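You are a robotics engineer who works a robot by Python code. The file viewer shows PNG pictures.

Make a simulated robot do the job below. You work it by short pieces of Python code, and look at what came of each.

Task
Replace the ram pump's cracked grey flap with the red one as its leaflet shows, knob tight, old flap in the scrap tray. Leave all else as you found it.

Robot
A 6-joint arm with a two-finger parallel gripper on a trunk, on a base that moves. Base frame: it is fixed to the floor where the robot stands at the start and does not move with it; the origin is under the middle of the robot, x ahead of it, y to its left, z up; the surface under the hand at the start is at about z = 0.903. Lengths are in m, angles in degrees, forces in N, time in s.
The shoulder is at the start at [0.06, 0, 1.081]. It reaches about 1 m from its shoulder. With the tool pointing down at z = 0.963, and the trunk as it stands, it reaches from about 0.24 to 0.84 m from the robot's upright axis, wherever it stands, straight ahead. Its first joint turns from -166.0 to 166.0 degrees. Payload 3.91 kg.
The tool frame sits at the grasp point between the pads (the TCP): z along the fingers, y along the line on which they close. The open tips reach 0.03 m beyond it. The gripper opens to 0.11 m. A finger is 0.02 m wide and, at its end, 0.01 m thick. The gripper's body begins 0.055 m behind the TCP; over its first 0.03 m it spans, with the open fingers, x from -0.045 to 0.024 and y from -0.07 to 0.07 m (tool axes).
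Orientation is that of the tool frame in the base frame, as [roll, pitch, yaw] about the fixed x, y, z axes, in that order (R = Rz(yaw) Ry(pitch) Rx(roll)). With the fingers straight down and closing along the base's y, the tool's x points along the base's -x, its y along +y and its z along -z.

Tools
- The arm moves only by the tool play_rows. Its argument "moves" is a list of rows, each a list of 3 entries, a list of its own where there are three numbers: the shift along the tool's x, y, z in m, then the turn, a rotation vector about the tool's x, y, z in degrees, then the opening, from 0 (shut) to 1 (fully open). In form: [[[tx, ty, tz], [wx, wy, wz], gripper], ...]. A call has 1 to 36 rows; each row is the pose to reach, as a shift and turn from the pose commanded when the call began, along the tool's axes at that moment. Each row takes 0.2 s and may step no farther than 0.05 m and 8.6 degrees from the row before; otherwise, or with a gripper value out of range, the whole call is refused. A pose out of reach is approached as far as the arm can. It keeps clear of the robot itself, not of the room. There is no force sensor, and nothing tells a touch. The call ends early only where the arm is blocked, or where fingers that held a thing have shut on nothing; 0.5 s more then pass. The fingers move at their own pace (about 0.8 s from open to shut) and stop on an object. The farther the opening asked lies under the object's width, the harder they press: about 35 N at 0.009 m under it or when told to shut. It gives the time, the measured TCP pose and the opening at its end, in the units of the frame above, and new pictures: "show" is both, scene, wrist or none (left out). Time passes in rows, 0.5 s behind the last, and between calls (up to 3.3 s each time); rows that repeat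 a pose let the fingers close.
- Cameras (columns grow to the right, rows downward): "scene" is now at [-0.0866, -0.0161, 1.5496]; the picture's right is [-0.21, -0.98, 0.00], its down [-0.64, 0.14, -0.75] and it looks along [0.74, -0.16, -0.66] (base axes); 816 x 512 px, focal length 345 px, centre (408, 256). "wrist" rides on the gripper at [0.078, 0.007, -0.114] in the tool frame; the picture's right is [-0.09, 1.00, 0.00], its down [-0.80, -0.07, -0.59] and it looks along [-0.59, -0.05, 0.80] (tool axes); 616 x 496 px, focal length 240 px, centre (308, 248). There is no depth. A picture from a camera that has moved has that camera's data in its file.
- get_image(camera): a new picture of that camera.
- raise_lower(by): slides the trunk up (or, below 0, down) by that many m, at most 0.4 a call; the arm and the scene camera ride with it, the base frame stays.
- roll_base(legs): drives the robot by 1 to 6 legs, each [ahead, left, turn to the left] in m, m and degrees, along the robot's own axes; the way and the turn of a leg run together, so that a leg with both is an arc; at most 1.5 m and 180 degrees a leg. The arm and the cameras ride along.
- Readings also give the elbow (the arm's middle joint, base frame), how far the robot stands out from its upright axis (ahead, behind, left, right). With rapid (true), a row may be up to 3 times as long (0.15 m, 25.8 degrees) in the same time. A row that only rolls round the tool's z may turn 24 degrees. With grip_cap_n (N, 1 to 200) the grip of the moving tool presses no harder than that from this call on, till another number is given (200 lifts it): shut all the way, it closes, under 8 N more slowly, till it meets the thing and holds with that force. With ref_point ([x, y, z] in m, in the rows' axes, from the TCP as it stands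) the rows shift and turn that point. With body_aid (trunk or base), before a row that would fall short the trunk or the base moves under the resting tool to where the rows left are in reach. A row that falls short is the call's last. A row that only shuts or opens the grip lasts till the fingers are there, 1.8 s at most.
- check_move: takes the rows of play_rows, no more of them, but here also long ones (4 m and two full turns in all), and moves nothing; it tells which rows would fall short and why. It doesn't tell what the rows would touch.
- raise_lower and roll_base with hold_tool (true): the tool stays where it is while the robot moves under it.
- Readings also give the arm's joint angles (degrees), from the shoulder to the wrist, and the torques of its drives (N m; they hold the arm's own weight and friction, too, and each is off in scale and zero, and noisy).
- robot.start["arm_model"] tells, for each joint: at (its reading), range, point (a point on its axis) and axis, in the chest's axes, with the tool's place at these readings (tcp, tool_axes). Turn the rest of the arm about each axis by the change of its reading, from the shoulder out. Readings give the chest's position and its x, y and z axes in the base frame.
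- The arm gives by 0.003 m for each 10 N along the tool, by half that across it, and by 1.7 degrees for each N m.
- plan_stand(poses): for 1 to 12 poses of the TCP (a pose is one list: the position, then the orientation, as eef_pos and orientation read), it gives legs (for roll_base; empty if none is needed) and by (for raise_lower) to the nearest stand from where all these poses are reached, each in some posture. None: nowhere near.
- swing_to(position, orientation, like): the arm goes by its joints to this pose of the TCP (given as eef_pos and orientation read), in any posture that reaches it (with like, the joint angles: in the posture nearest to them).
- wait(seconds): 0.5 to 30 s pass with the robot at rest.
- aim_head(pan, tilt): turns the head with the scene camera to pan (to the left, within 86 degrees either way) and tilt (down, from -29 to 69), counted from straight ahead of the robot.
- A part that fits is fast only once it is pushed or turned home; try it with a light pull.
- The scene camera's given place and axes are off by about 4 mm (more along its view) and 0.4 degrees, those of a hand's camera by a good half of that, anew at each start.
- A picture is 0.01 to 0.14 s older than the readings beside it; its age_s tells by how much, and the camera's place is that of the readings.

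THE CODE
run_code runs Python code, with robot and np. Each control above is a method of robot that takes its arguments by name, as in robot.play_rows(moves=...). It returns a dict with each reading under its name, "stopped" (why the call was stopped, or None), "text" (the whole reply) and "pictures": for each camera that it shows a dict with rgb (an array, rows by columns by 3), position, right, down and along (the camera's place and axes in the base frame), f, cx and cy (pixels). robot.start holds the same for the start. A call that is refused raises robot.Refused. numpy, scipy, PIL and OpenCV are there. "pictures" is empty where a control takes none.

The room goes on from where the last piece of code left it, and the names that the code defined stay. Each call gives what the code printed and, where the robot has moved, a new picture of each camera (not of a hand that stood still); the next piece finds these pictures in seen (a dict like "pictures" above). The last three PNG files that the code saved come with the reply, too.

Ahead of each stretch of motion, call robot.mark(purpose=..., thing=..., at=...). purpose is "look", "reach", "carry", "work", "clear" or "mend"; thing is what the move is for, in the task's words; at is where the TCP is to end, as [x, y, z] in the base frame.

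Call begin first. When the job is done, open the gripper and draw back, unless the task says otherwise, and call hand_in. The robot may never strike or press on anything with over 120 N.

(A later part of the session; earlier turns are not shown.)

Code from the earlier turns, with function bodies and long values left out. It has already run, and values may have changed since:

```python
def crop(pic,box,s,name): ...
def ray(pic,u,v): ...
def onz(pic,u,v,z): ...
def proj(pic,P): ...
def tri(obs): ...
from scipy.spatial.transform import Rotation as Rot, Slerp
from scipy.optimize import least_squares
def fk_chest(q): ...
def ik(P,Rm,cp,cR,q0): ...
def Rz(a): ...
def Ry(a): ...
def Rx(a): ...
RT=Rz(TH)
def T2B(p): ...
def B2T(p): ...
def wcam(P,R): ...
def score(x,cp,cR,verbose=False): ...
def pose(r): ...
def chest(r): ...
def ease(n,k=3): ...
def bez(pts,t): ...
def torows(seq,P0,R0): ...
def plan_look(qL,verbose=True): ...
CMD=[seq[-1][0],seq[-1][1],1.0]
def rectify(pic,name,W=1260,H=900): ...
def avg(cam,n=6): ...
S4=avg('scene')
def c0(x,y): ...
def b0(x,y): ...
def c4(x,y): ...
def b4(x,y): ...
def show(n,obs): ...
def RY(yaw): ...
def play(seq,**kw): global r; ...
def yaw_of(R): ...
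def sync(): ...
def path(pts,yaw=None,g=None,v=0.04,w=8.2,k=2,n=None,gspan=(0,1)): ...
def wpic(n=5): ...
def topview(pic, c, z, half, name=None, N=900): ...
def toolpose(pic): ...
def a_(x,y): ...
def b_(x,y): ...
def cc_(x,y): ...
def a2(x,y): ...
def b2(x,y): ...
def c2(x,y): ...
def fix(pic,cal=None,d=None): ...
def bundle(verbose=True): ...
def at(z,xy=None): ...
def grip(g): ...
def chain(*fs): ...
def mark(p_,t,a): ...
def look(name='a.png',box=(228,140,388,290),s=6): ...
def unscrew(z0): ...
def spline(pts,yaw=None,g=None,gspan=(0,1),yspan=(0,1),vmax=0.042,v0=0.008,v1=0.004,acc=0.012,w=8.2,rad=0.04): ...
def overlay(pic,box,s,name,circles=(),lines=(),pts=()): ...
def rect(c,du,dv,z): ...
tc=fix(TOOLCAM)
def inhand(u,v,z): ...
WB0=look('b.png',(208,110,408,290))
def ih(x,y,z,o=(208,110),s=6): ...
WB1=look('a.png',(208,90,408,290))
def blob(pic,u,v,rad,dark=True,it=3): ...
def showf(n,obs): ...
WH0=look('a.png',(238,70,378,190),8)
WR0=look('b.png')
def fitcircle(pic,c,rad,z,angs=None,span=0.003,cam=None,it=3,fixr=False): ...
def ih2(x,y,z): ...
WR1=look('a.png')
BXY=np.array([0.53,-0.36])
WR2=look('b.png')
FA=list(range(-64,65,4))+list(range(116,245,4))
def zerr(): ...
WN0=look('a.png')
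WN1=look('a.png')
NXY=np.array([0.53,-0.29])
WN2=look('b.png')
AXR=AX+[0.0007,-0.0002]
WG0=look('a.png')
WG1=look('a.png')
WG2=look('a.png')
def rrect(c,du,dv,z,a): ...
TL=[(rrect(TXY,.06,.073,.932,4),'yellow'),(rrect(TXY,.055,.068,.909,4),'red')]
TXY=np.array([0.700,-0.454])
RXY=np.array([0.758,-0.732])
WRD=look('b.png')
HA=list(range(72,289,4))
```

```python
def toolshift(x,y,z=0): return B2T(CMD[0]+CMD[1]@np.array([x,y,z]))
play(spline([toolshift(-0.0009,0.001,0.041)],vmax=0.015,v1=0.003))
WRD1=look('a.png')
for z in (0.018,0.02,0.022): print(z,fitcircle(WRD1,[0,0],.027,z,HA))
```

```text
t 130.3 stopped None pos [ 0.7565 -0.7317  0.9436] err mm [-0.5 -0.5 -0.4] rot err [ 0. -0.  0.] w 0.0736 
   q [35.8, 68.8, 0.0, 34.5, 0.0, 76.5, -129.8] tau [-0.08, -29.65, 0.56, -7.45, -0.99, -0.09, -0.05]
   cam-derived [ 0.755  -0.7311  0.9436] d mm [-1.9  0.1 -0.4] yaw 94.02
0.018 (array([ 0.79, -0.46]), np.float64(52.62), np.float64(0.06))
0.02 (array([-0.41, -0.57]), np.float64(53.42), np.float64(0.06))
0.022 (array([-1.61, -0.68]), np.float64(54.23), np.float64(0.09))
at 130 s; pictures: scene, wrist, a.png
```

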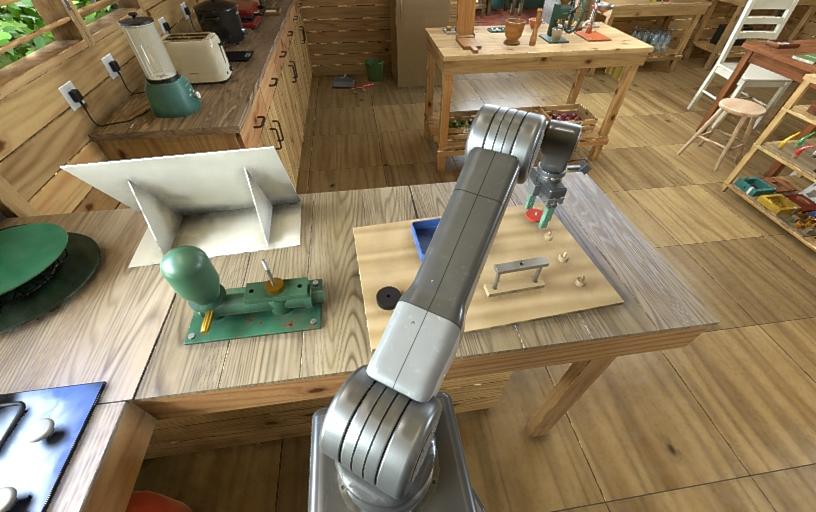

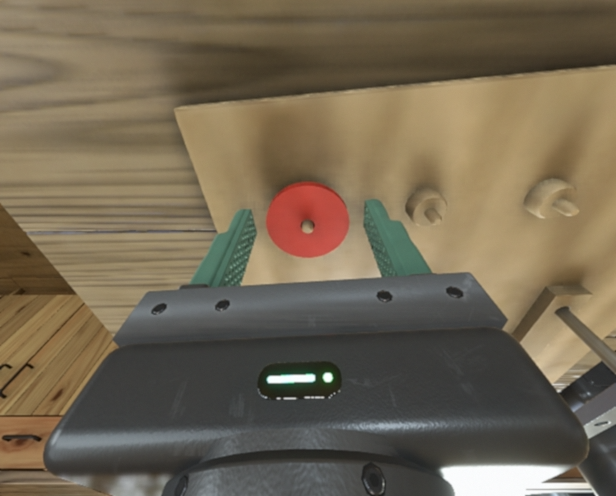

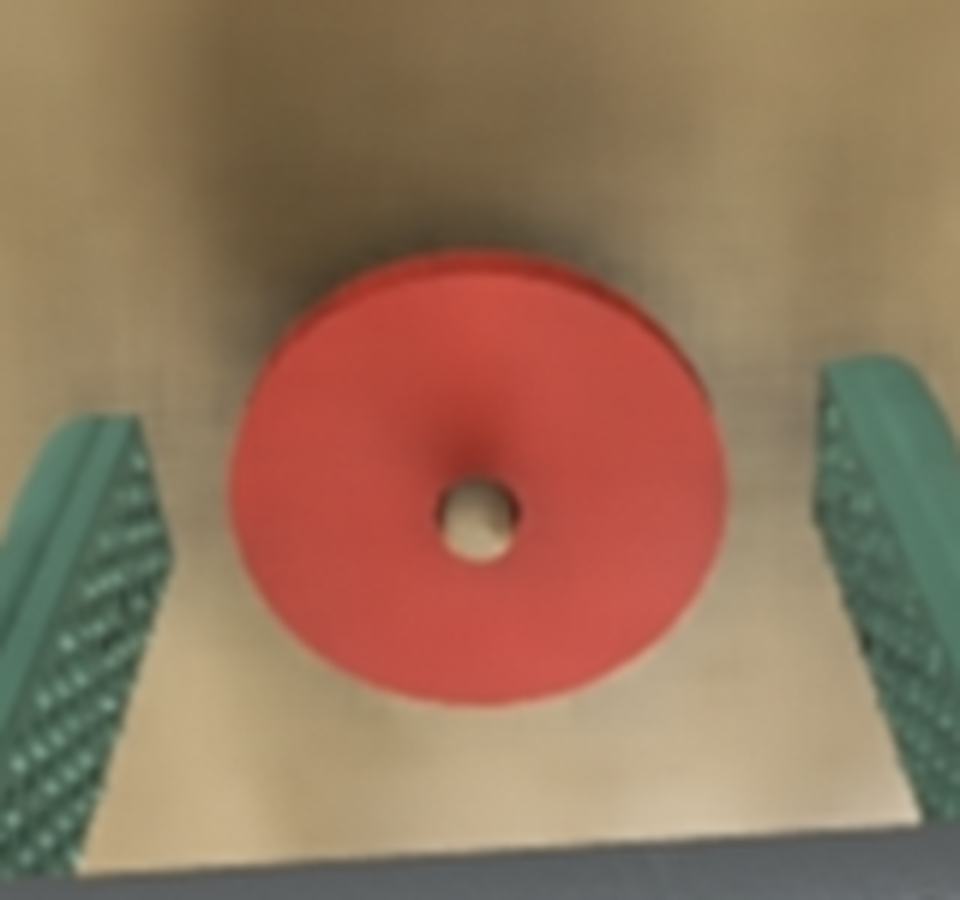

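```python
play(grip(0.))
RXY=B2T(CMD[0])[:2]
mark('carry','red flap',at(1.003))
play(spline([at(1.125,RXY),at(1.125,AXR),at(1.087,AXR)],rad=[(0.14,0.2),(0.08,0.022)],v0=0.004,v1=0.002))
WRD2=look('a.png')
FB=list(range(116,245,4))
print(fitcircle(WRD2,[0,0],.0267,.02,FB,fixr=True),fitcircle(WRD2,[0,0],.0045,.02,span=.002))
```

```text
t 131.5 stopped None pos [ 0.7563 -0.7318  0.9432] err mm [-0.6 -0.6 -0.8] rot err [ 0.3   0.02 -0.  ] w 0.0503 
   q [35.8, 69.0, 0.0, 34.2, 0.1, 76.9, -129.9] tau [0.5, -29.68, 0.63, -7.33, -1.0, 0.08, -0.09]
t 137.5 stopped None pos [ 0.5511 -0.0551  1.0867] err mm [-1.1  0.3 -0.3] rot err [0.19 0.11 0.  ] w 0.0503 
   q [-39.4, 19.6, 0.0, 97.7, 0.2, 62.7, -54.8] tau [0.13, -13.43, 0.79, -6.32, -0.96, -0.02, -0.08]
   cam-derived [ 0.5526 -0.054   1.0866] d mm [ 0.4  1.4 -0.4] yaw 94.0
(array([-0.63, -0.24]), 53.4, np.float64(0.23)) (array([-0.02, -0.01]), np.float64(8.59), np.float64(0.06))
at 138 s; pictures: scene, wrist, a.png
```

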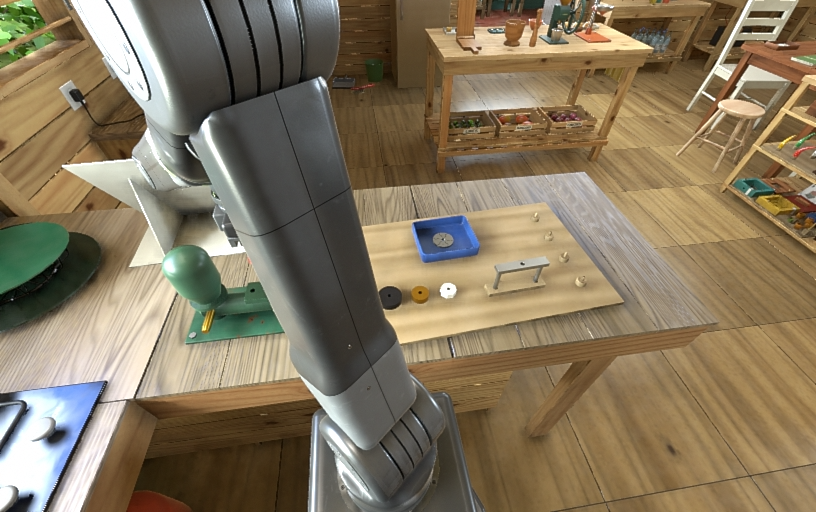

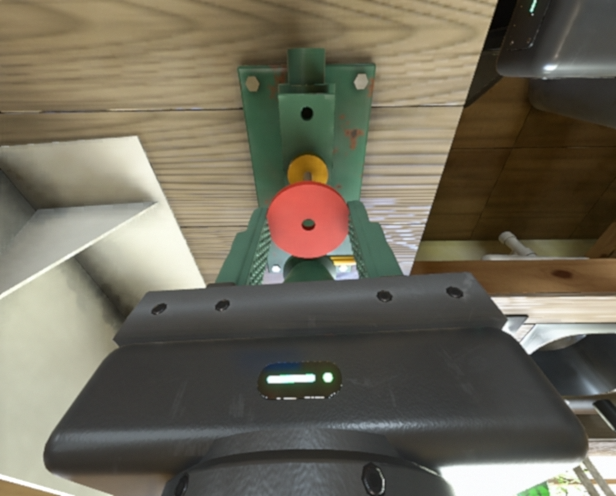

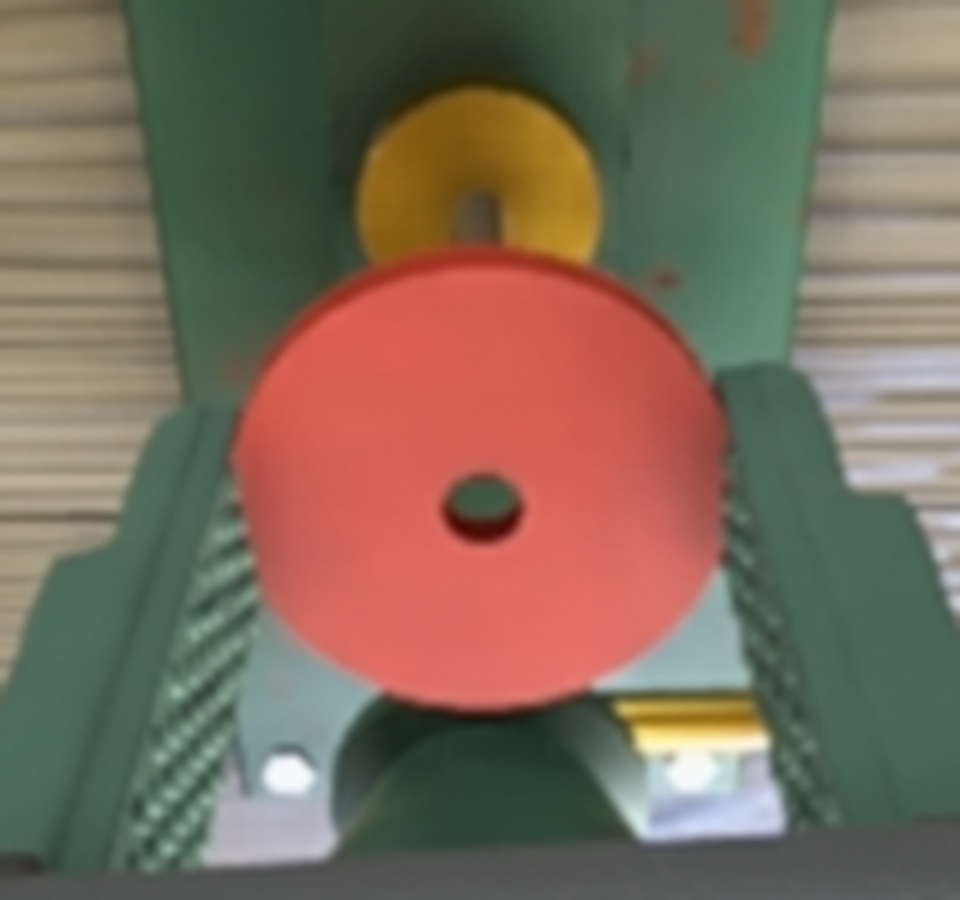

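```python
def wcircle(pic,P,rad,angs=None,span=0.003):
    # circle on a horizontal plane, fitted in the table frame -> pixel of its centre
    f=fix(pic);cam=dict(f,position=B2T(f['position']),right=B2T(f['right']),down=B2T(f['down']),along=B2T(f['along']))
    c,d,e=fitcircle(pic,P[:2],rad,P[2],angs,span=span,cam=cam)
    return proj(cam,np.r_[c/1000,P[2]]),d,e
def bolt(pic,P):
    f=fix(pic);c=np.array(P,float)
    for it in range(3):
        im=topview(f,c,P[2],0.011,N=89).astype(float)[...,0]
        s=np.linspace(.011,-.011,89);U,V=np.meshgrid(s,s,indexing='ij');d=np.hypot(U,V)
        hi=np.median(im[d<.003]);lo=np.median(im[(d>.0085)&(d<.0105)])
        w=np.clip(((im-lo)/(hi-lo)-.35)/.3,0,1)*(d<.0085)
        c[:2]+=[(w*U).sum()/w.sum(),(w*V).sum()/w.sum()]
    return proj(f,T2B(c))
MP={'BR':[0.606,-0.125,0.9063],'FR':[0.4966,-0.1256,0.9063],'BL':[0.606,0.1247,0.9063],'hole':[0.5515,-0.1052,0.962],'seat':[0.5515,-0.0552,0.977],'top':[0.5515,-0.0552,1.051]}
def feats(pic,names):
    o={}
    for n in names:
        if n in('BR','FR','BL'): o[n]=bolt(pic,MP[n])
        elif n=='hole': o[n]=wcircle(pic,np.array(MP[n]),.0058)[0]
        elif n=='seat': o[n]=wcircle(pic,np.array(MP[n]),.018,list(range(165,376,4)))[0]
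    return o
REF=[(WB0,['BR','FR'],(208+601/6,110+790/6)),(WB1,['BR','FR'],(208+601/6,90+912/6)),(WR0,['BR','FR','hole'],(228+475/6,140+727/6)),(WR1,['BR','FR','hole'],(228+474/6,140+741/6)),
(WR2,['BR','FR','hole'],None),(WN0,['BR','FR','hole'],None),(WN1,['BR','FR','hole'],None),(WN2,['BR','FR','BL','hole'],None),(WG0,['BR','FR','hole'],None),(WG1,['BR','FR','hole'],None),(WG2,['BR','FR','BL','hole','seat'],None),(WRD2,['BR','FR','BL','hole','seat'],None)]
OB=[]
for pic,names,top in REF:
    o=feats(pic,names)
    if top: o['top']=np.array(top)
    OB.append(o)
def prior(pic):
    P1,R1=toolpose(pic);return B2T((P1+pic['P'])/2),RT.T@Rot.from_matrix([R1,pic['R']]).mean().as_matrix()
def intool(P0,R0,d,X): return (np.array(X)-P0-d[:3])@(Rot.from_rotvec(d[3:]).as_matrix()@R0)
PR=[prior(x[0]) for x in REF];NM=list(MP)
def f(X):
    D=X[:6*len(REF)].reshape(-1,6);Q=dict(zip(NM,X[6*len(REF):].reshape(-1,3)))
    res=[(D[:,:3]/.0006).ravel(),(D[:,3:]/np.radians(.07)).ravel(),(np.array(list(Q.values()))-np.array(list(MP.values()))).ravel()/.002,(Q['top']-Q['seat'])[:2]/.0002,[(np.linalg.norm((Q['hole']-Q['seat'])[:2])-.05)/.0002]]
    for (P0,R0),d,o in zip(PR,D,OB):
        for n in o: res.append((proj(tc,intool(P0,R0,d,Q[n]))-o[n])/.15)
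    return np.concatenate(res)
s=least_squares(f,np.r_[np.zeros(6*len(REF)),np.ravel(list(MP.values()))],loss='soft_l1',x_scale=1e-3)
MQ=dict(zip(NM,s.x[6*len(REF):].reshape(-1,3)));print(MQ,np.sqrt(np.mean(s.fun**2)))
def stem(pic,names,o=None):
    o=o or feats(pic,names);P0,R0=prior(pic)
    g=lambda d:np.concatenate([d[:3]/.0006,d[3:]/np.radians(.07)]+[(proj(tc,intool(P0,R0,d,MQ[n]))-o[n])/.15 for n in o])
    s=least_squares(g,np.zeros(6),loss='soft_l1',x_scale=1e-3)
    t=intool(P0,R0,s.x,MQ['top']);b=intool(P0,R0,s.x,MQ['seat'])
    print('stem top in tool',(t*1000).round(2),'seat',(b*1000).round(2),'tcp',P0+s.x[:3],'max res',np.abs(s.fun).max().round(1));return t,b
for (pic,names,top),o in zip(REF,OB): stem(pic,names,o)
```

```text
{'BR': array([ 0.607 , -0.1245,  0.9062]), 'FR': array([ 0.4964, -0.1247,  0.906 ]), 'BL': array([0.6061, 0.1258, 0.907 ]), 'hole': array([ 0.5517, -0.1044,  0.9623]), 'seat': array([ 0.5517, -0.0545,  0.9766]), 'top': array([ 0.5516, -0.0545,  1.0511])} 0.4224062835975918
stem top in tool [-0.97 -0.31  2.41] seat [-0.72 -0.45 76.84] tcp [ 0.5513 -0.0555  1.0535] max res 0.7
stem top in tool [-1.21 -0.3   2.4 ] seat [-1.05 -0.75 76.83] tcp [ 0.5514 -0.0557  1.0534] max res 0.8
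stem top in tool [  0.84  -0.62 -17.71] seat [ 0.84 -0.97 56.72] tcp [ 0.5509 -0.0537  1.0333] max res 1.1
stem top in tool [  0.6   -0.73 -19.28] seat [ 0.4  -0.91 55.15] tcp [ 0.5508 -0.054   1.0318] max res 1.0
stem top in tool [-1.49  0.6  48.8 ] seat [ -1.73   0.37 123.24] tcp [ 0.5525 -0.0558  1.0999] max res 0.5
stem top in tool [ -0.76  -1.24 -33.93] seat [-0.8  -1.23 40.5 ] tcp [ 0.5505 -0.0553  1.0171] max res 1.1
stem top in tool [ -0.05  -0.62 -33.99] seat [-0.24 -0.81 40.44] tcp [ 0.551  -0.0547  1.0171] max res 0.2
stem top in tool [-1.39 -1.63 49.73] seat [ -1.66  -1.8  124.16] tcp [ 0.5502 -0.0558  1.1008] max res 0.6
stem top in tool [ -1.66   0.02 -47.02] seat [-1.99 -0.26 27.41] tcp [ 0.5516 -0.0563  1.004 ] max res 1.2
stem top in tool [ -2.34  -0.14 -44.83] seat [-2.23 -0.43 29.6 ] tcp [ 0.5515 -0.0568  1.0062] max res 0.5
stem top in tool [-1.86 -0.3  48.46] seat [ -1.96  -0.43 122.89] tcp [ 0.5515 -0.0563  1.0995] max res 2.6
stem top in tool [-0.41 -0.44 36.02] seat [ -0.22  -0.65 110.45] tcp [ 0.5513 -0.055   1.0871] max res 0.9
at 138 s; pictures: none, as the robot has not moved
```

```python
play(spline([toolshift(-0.0002,-0.0004,0.017)],vmax=0.004,v0=0.003,v1=0.002))
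WRD3=look('a.png');print(zerr())
stem(WRD3,['BR','FR','hole'])
print(fitcircle(WRD3,[0,0],.0267,.02,FB,fixr=True))
```

```text
t 138.8 stopped None pos [ 0.5524 -0.0553  1.0698] err mm [-0.1 -0.1 -0.2] rot err [0.19 0.11 0.  ] w 0.0503 
   q [-39.2, 21.1, 0.0, 98.9, 0.3, 60.1, -55.0] tau [0.29, -13.17, 0.85, -6.28, -1.06, 0.0, -0.13]
   cam-derived [ 0.5511 -0.0557  1.0705] d mm [-1.5 -0.5  0.5] yaw 94.1
0.00015003373909538986
stem top in tool [-0.8   0.41 19.81] seat [-0.68  0.21 94.24] tcp [ 0.5522 -0.0553  1.0709] max res 1.2
(array([-0.62, -0.15]), 53.4, np.float64(0.25))
at 139 s; pictures: scene, wrist, a.png
```

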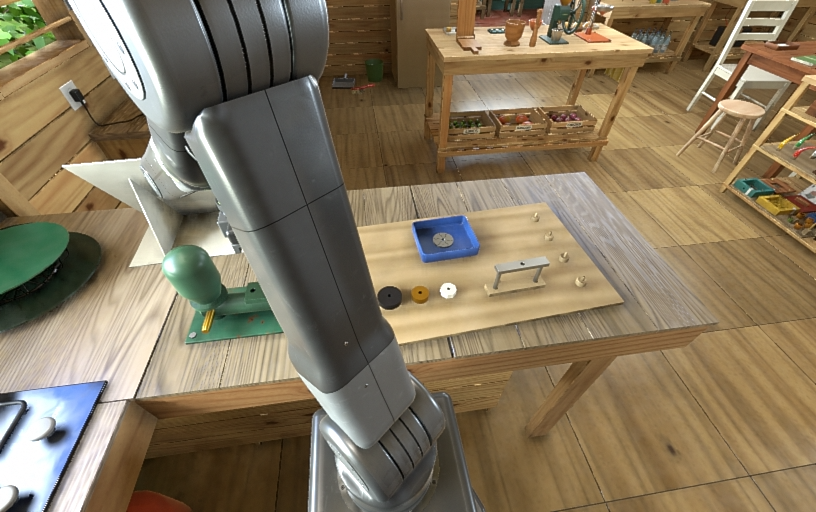

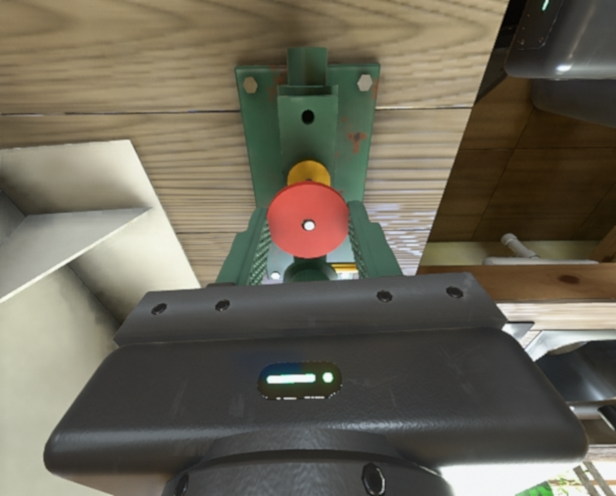

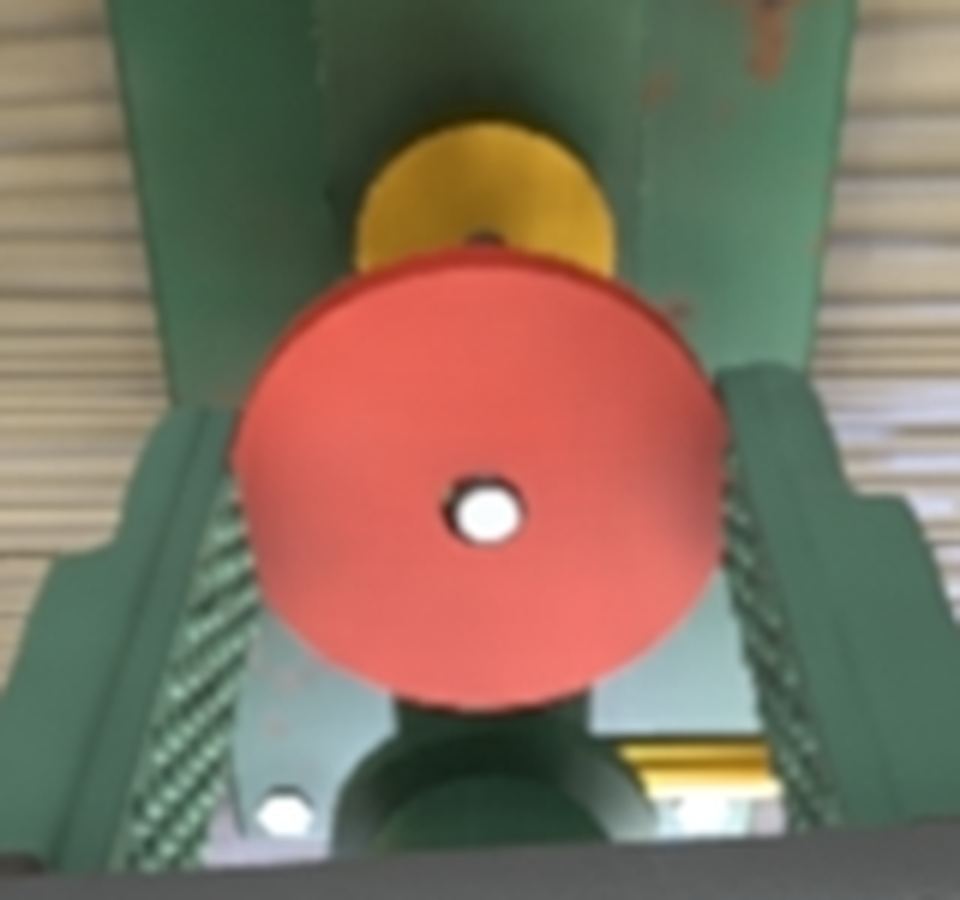

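```python
AXI=np.array([0.5520,-0.0548])
play(spline([at(1.0015,AXI)],vmax=0.014,v0=0.005,v1=0.002,acc=0.006))
print(zerr())
mark('clear','red flap',at(1.10))
play(grip(0.66))
WRD4=look('a.png');stem(WRD4,['BR','FR','hole']);print(fitcircle(WRD4,[0,0],.0267,.02,HA))
NXY2=NXY+[0.0008,-0.0008]
mark('reach','black weight',at(0.938,NXY2))
play(spline([at(1.112,AXI),at(1.112,NXY2),at(0.938,NXY2)],rad=[(0.035,0.07),(0.11,0.135)],v1=0.003))
WN5=look('b.png');print(fitcircle(WN5,[0,0],.0278,.017))
```

```text
t 140.6 stopped None pos [ 0.5497 -0.0538  1.0042] err mm [-2.3  1.   2.7] rot err [0.19 0.11 0.  ] w 0.0503 
   q [-39.4, 27.9, 0.0, 103.3, 0.3, 48.8, -54.9] tau [0.31, -12.75, 0.77, -4.49, -0.6, -0.24, -0.16]
0.002063568271795324
t 141.4 stopped None pos [ 0.5516 -0.0544  1.0022] err mm [-0.4  0.4  0.7] rot err [-0.19 -0.11  0.1 ] w 0.0722 
   q [-39.5, 28.0, 0.0, 103.7, -0.1, 48.2, -54.4] tau [-0.02, -15.22, 0.56, -4.55, -0.85, -0.02, -0.08]
   cam-derived [ 0.5511 -0.0538  1.0007] d mm [-0.9  1.  -0.8] yaw 94.14
stem top in tool [ -0.01  -0.13 -49.82] seat [-0.3  -0.01 24.61] tcp [ 0.5516 -0.0547  1.0012] max res 1.0
(array([-1.63, -0.05]), np.float64(54.88), np.float64(0.15))
t 145.5 stopped None pos [ 0.5306 -0.2925  0.939 ] err mm [-0.2 -1.7  1. ] rot err [0.1  0.01 0.  ] w 0.0722 
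   q [-5.0, 30.5, 0.0, 118.0, 0.2, 31.5, -89.3] tau [-0.15, -13.62, 0.82, -2.25, -0.59, 0.02, -0.11]
   cam-derived [ 0.5301 -0.2921  0.9375] d mm [-0.7 -1.3 -0.5] yaw 94.06
(array([-0.92,  0.68]), np.float64(56.08), np.float64(0.08))
at 146 s; pictures: scene, wrist, a.png, b.png
```

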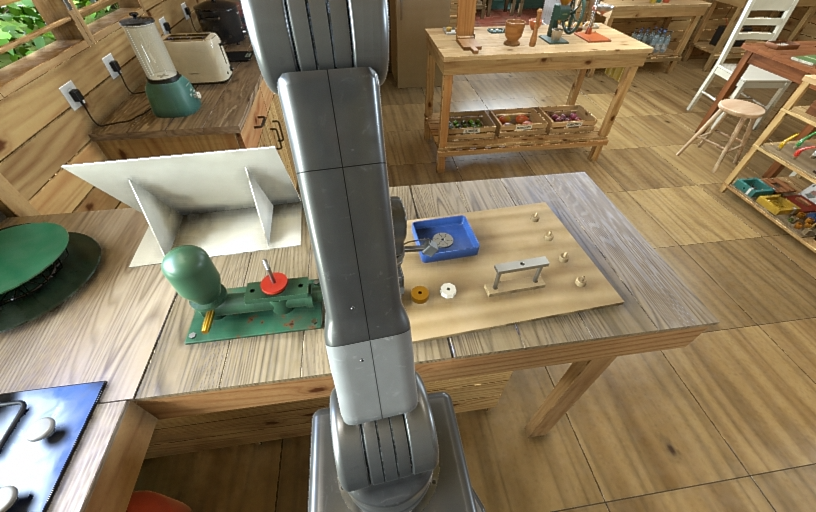

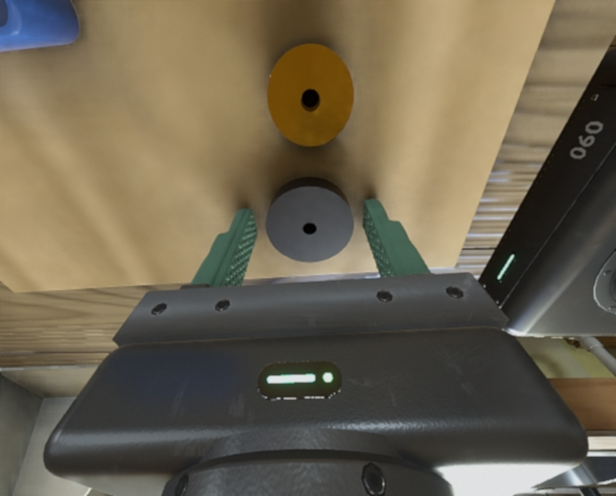

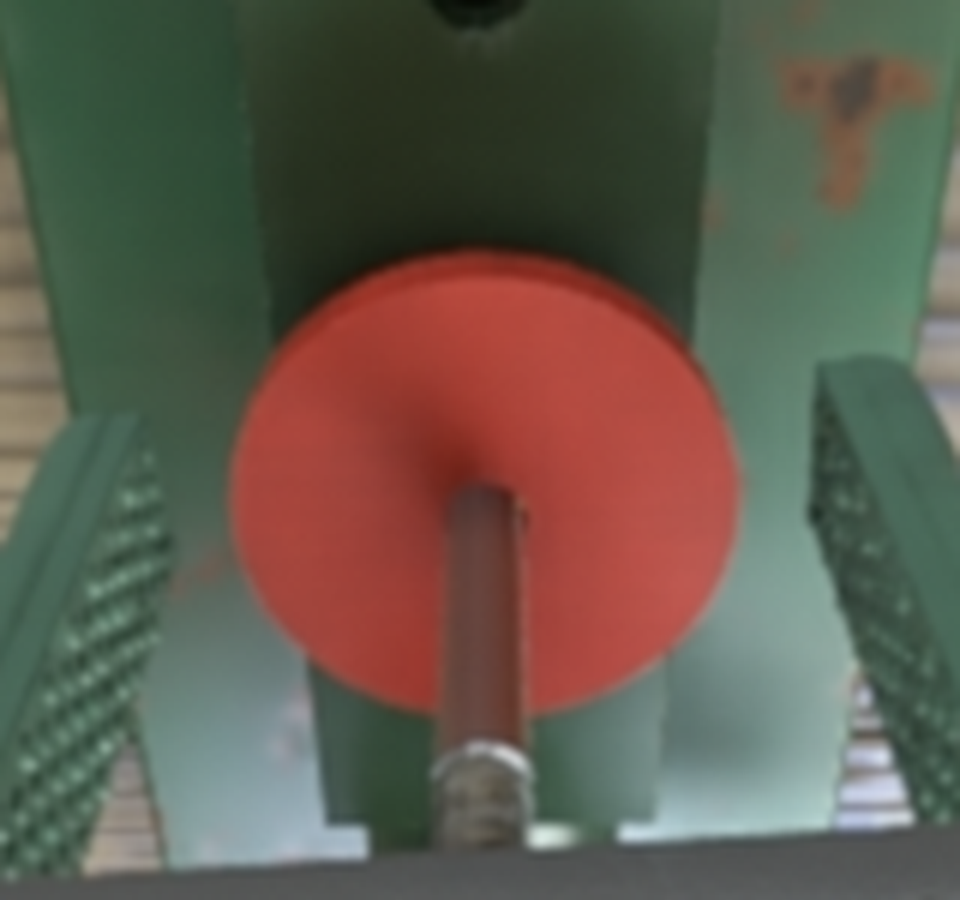

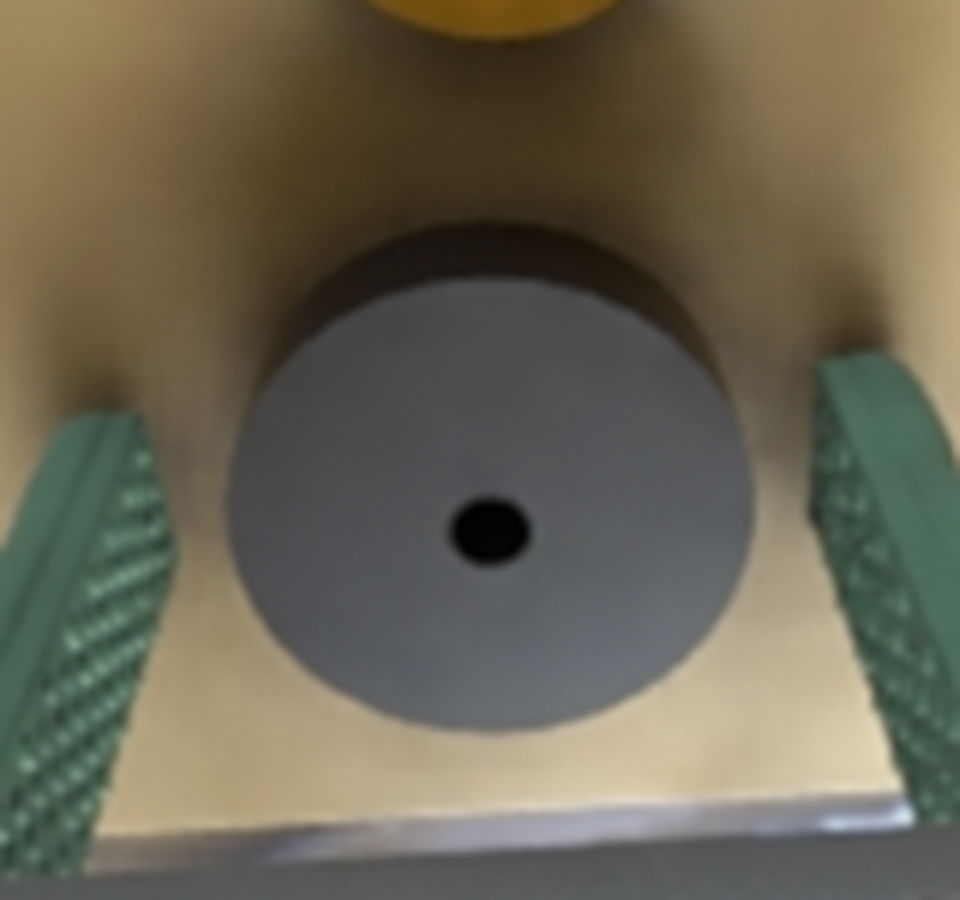

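```python
S11=avg('scene',10)
play(chain(lambda:path([toolshift(-0.0008,0.0005,-0.0005)],n=1),lambda:grip(0.)))
mark('carry','black weight',at(1.016))
play(spline([at(1.125,NXY),at(1.125,AXI),at(1.091,AXI)],rad=[(0.15,0.11),(0.07,0.02)],v1=0.002))
WN6=look('a.png')
t,b=stem(WN6,['BR','FR','BL','hole'])
print(fitcircle(WN6,[0,0],.0278,.017,FA),fitcircle(WN6,[0,0],.0045,.017,span=.002))
overlay(S11,(235,248,315,310),14,'c.png',[(at(0.983),.027,'cyan'),(at(0.977),.027,'yellow')],[],[(at(1.05),'red')])
```

```text
t 146.9 stopped None pos [ 0.5298 -0.2918  0.9382] err mm [-0.4 -1.8 -0.3] rot err [0.09 0.11 0.  ] w 0.0542 
   q [-5.2, 30.3, 0.0, 118.0, 0.3, 31.7, -89.1] tau [0.21, -13.9, 0.33, -2.92, -0.69, -0.02, -0.09]
t 150.3 stopped None pos [ 0.5523 -0.0541  1.0914] err mm [0.3 0.7 0.4] rot err [0.09 0.11 0.  ] w 0.0542 
   q [-39.4, 19.3, 0.0, 97.3, 0.2, 63.3, -54.7] tau [0.19, -14.13, 0.9, -7.57, -1.12, 0.11, -0.08]
   cam-derived [ 0.5515 -0.0541  1.0908] d mm [-0.5  0.7 -0.2] yaw 94.11
stem top in tool [ 0.34  0.11 39.92] seat [  0.34   0.01 114.36] tcp [ 0.5518 -0.0541  1.091 ] max res 1.3
(array([ 0.74, -0.01]), np.float64(56.02), np.float64(0.11)) (array([ 0.65, -0.02]), np.float64(8.23), np.float64(0.09))
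at 150 s; pictures: scene, wrist, a.png, c.png
```

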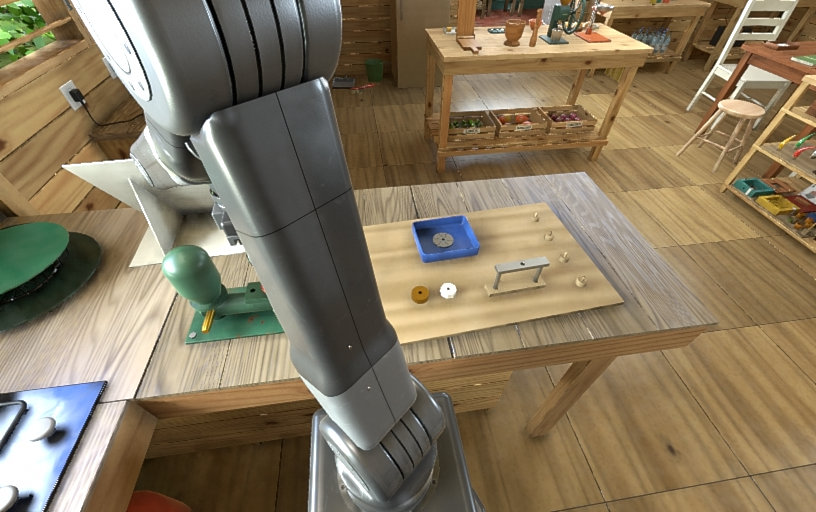

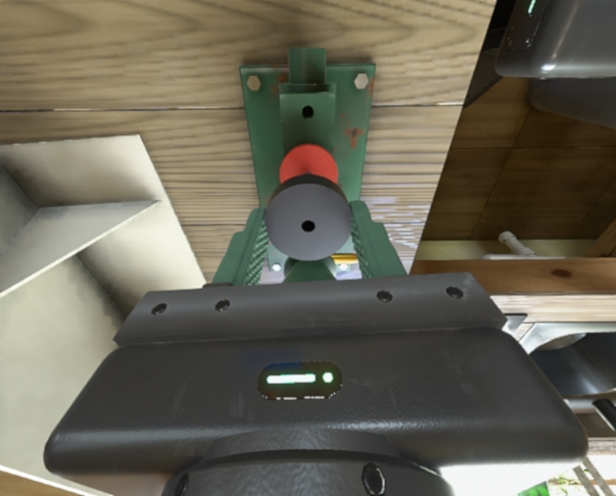

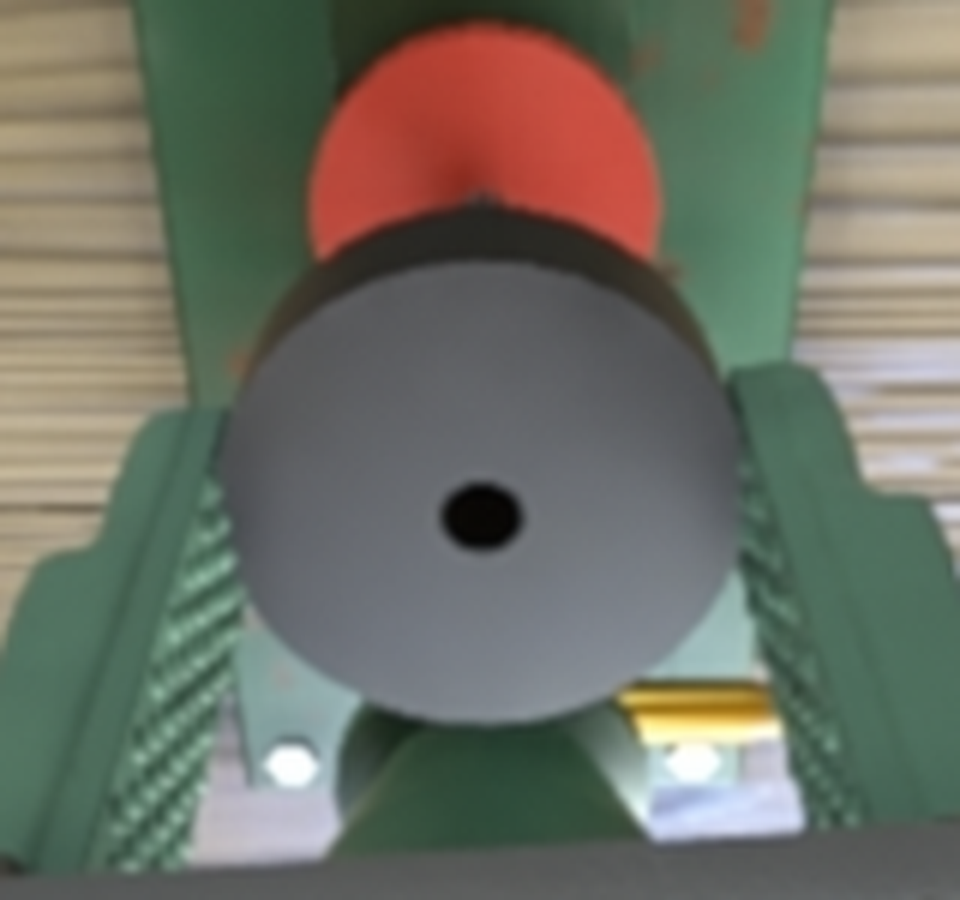

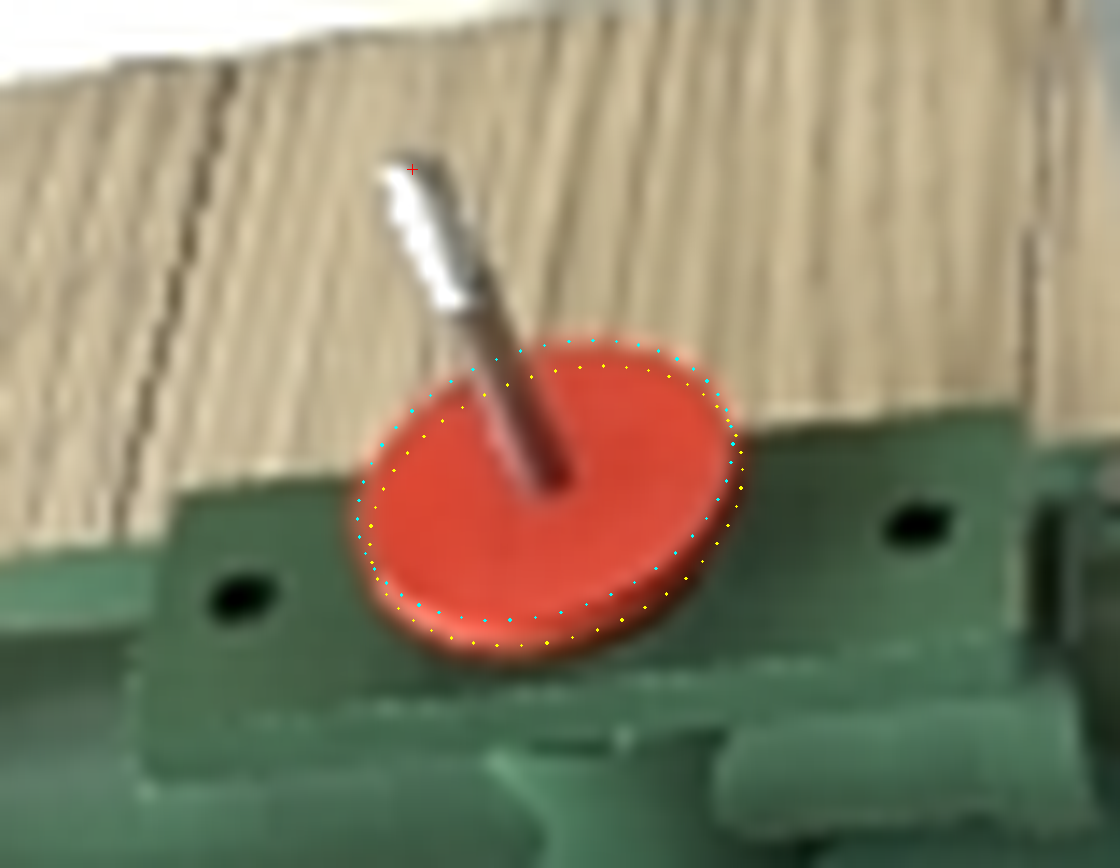

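```python
play(spline([toolshift(0,0,0.014)],vmax=0.004,v0=0.003,v1=0.003))
e=zerr();print(e)
if e<0.003:
    play(spline([at(1.015,AXI)],vmax=0.014,v0=0.005,v1=0.002,acc=0.006));print(zerr())
WN7=look('a.png');stem(WN7,['BR','FR','hole']);print(fitcircle(WN7,[0,0],.0278,.017,FA))
```

```text
t 151.9 stopped None pos [ 0.5524 -0.0543  1.0779] err mm [0.4 0.5 0.9] rot err [0.19 0.11 0.  ] w 0.0537 
   q [-39.3, 20.4, 0.0, 98.5, 0.3, 61.0, -55.0] tau [2.06, -14.02, 0.58, -6.21, -1.53, 0.33, -0.12]
0.0006408668639741322
t 153.8 stopped None pos [ 0.5518 -0.0531  1.0167] err mm [-0.2  1.7  1.7] rot err [0.09 0.11 0.  ] w 0.0533 
   q [-39.5, 26.3, 0.0, 102.9, 0.1, 50.8, -54.7] tau [1.31, -14.6, 0.59, -5.02, -0.99, 0.3, -0.16]
0.0009678410866407194
   cam-derived [ 0.5507 -0.0541  1.0152] d mm [-1.3  0.7  0.2] yaw 94.09
stem top in tool [ -0.08  -0.71 -35.05] seat [-0.06 -0.76 39.38] tcp [ 0.5509 -0.0546  1.016 ] max res 1.6
(array([0.07, 0.05]), np.float64(56.52), np.float64(0.17))
at 154 s; pictures: scene, wrist, a.png
```

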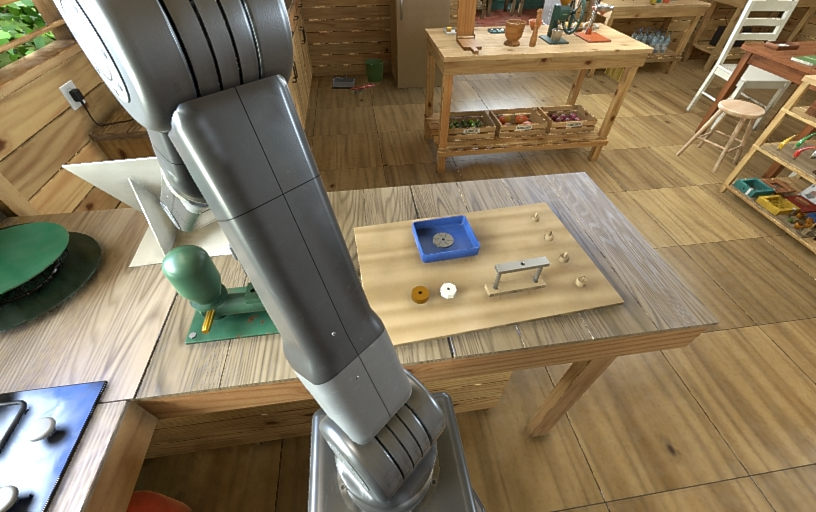

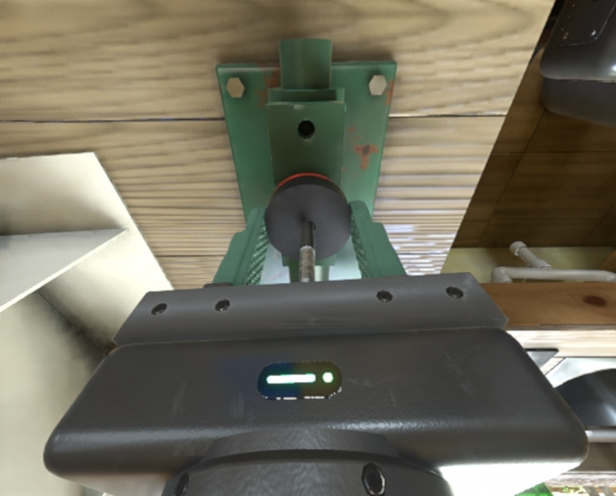

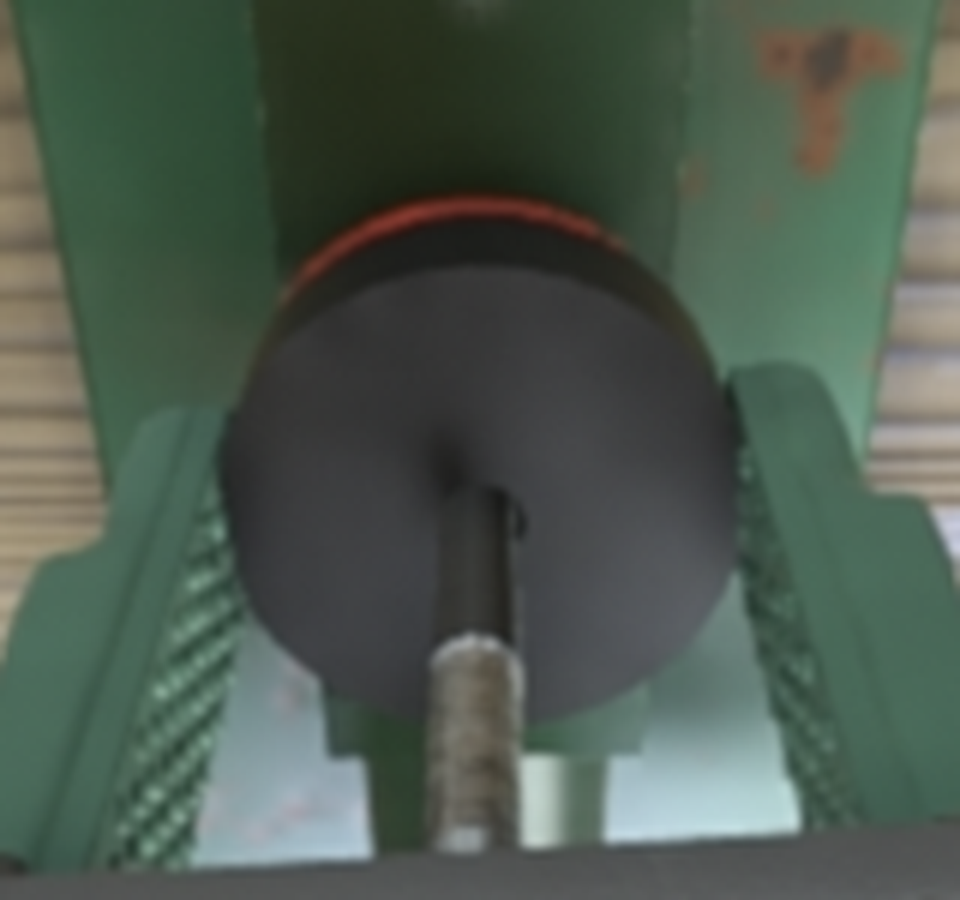

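```python
mark('clear','black weight',at(1.10))
play(grip(0.66))
BXY2=BXY+[-0.0008,0.0005]
mark('reach','brass weight',at(0.9385,BXY2))
play(spline([at(1.112,AXI),at(1.112,BXY2),at(0.9385,BXY2)],rad=[(0.035,0.07),(0.15,0.135)],g=0.52,gspan=(0.3,0.7),v1=0.003))
WR5=look('b.png');c,d,e=fitcircle(WR5,[0,0],.0205,.018);print(c,d,e)
```

```text
t 154.6 stopped None pos [ 0.551  -0.0553  1.0167] err mm [-1.  -0.5  1.7] rot err [-0.01  0.2   0.1 ] w 0.0721 
   q [-39.4, 26.4, 0.0, 102.9, 0.2, 50.7, -54.7] tau [0.33, -14.36, 0.69, -4.95, -0.75, -0.01, -0.1]
t 158.5 stopped None pos [ 0.528  -0.3619  0.9398] err mm [-1.2 -2.4  1.3] rot err [ 0.21 -0.09 -0.  ] w 0.0571 
   q [7.0, 31.1, 0.0, 116.0, 0.1, 32.7, -101.2] tau [0.1, -14.22, 0.72, -2.49, -0.64, 0.08, -0.03]
   cam-derived [ 0.5287 -0.3612  0.9391] d mm [-0.5 -1.7  0.6] yaw 94.14
[ 0.34 -0.01] 40.28 0.06
at 158 s; pictures: scene, wrist, b.png
```

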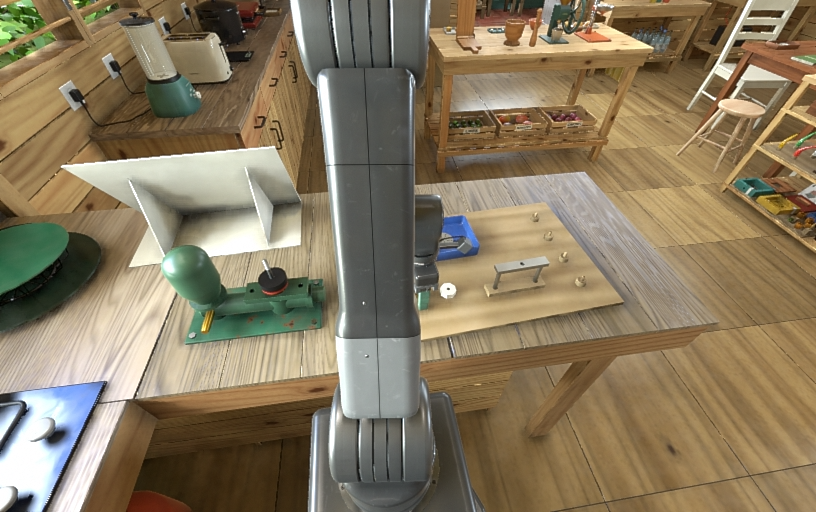

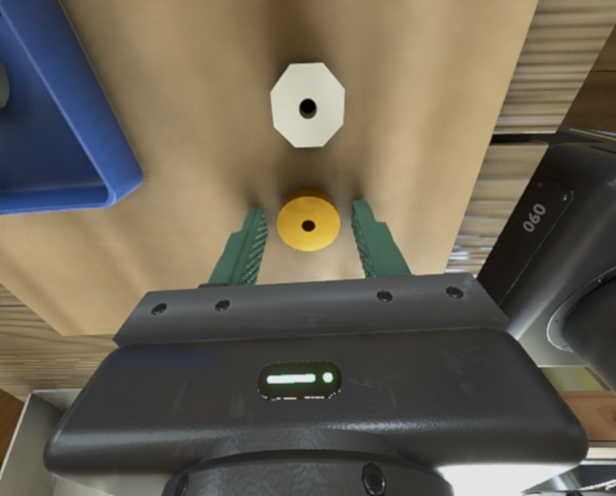

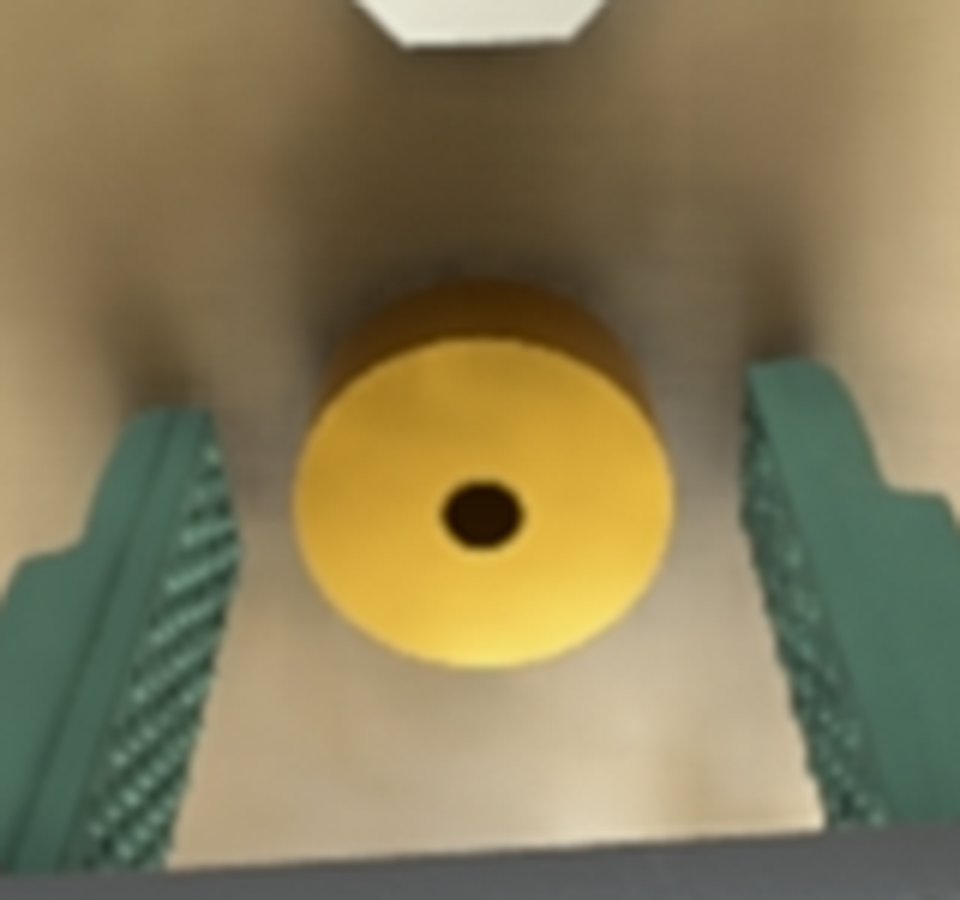

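```python
play(grip(0.))
mark('carry','brass weight',at(1.032))
play(spline([at(1.125,BXY2),at(1.125,AXI),at(1.092,AXI)],rad=[(0.15,0.15),(0.07,0.02)],v1=0.002))
WR6=look('a.png')
t,b=stem(WR6,['BR','FR','hole'])
for w in (WR1,WR2,WR6): print(fitcircle(w,[0,0],.0205,.017,FA),fitcircle(w,[0,0],.0045,.017,span=.002))
```

```text
t 160.1 stopped None pos [ 0.5278 -0.3615  0.9398] err mm [-1.4 -2.   1.3] rot err [0.2  0.01 0.  ] w 0.0378 
   q [6.9, 31.1, 0.0, 116.0, 0.1, 32.8, -101.1] tau [-0.43, -13.39, 0.75, -2.07, -0.5, 0.06, -0.1]
t 164.3 stopped None pos [ 0.5533 -0.0561  1.0937] err mm [ 1.3 -1.3  1.7] rot err [0.2  0.01 0.  ] w 0.0378 
   q [-39.1, 19.2, 0.0, 97.2, 0.0, 63.5, -55.0] tau [0.52, -13.95, 0.7, -7.04, -0.96, 0.01, -0.12]
   cam-derived [ 0.5528 -0.0556  1.0917] d mm [ 0.8 -0.8 -0.3] yaw 94.19
stem top in tool [-1.69  1.67 41.92] seat [ -1.61   1.79 116.36] tcp [ 0.5534 -0.0561  1.093 ] max res 0.7
(array([ 0.57, -0.03]), np.float64(40.68), np.float64(0.08)) (array([ 1.02, -0.04]), np.float64(8.37), np.float64(0.15))
(array([ 0.5 , -0.04]), np.float64(40.67), np.float64(0.08)) (array([ 0.57, -0.03]), np.float64(8.39), np.float64(0.06))
(array([0.99, 0.03]), np.float64(40.18), np.float64(0.08)) (array([1.14, 0.04]), np.float64(8.27), np.float64(0.07))
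at 164 s; pictures: scene, wrist, a.png
```

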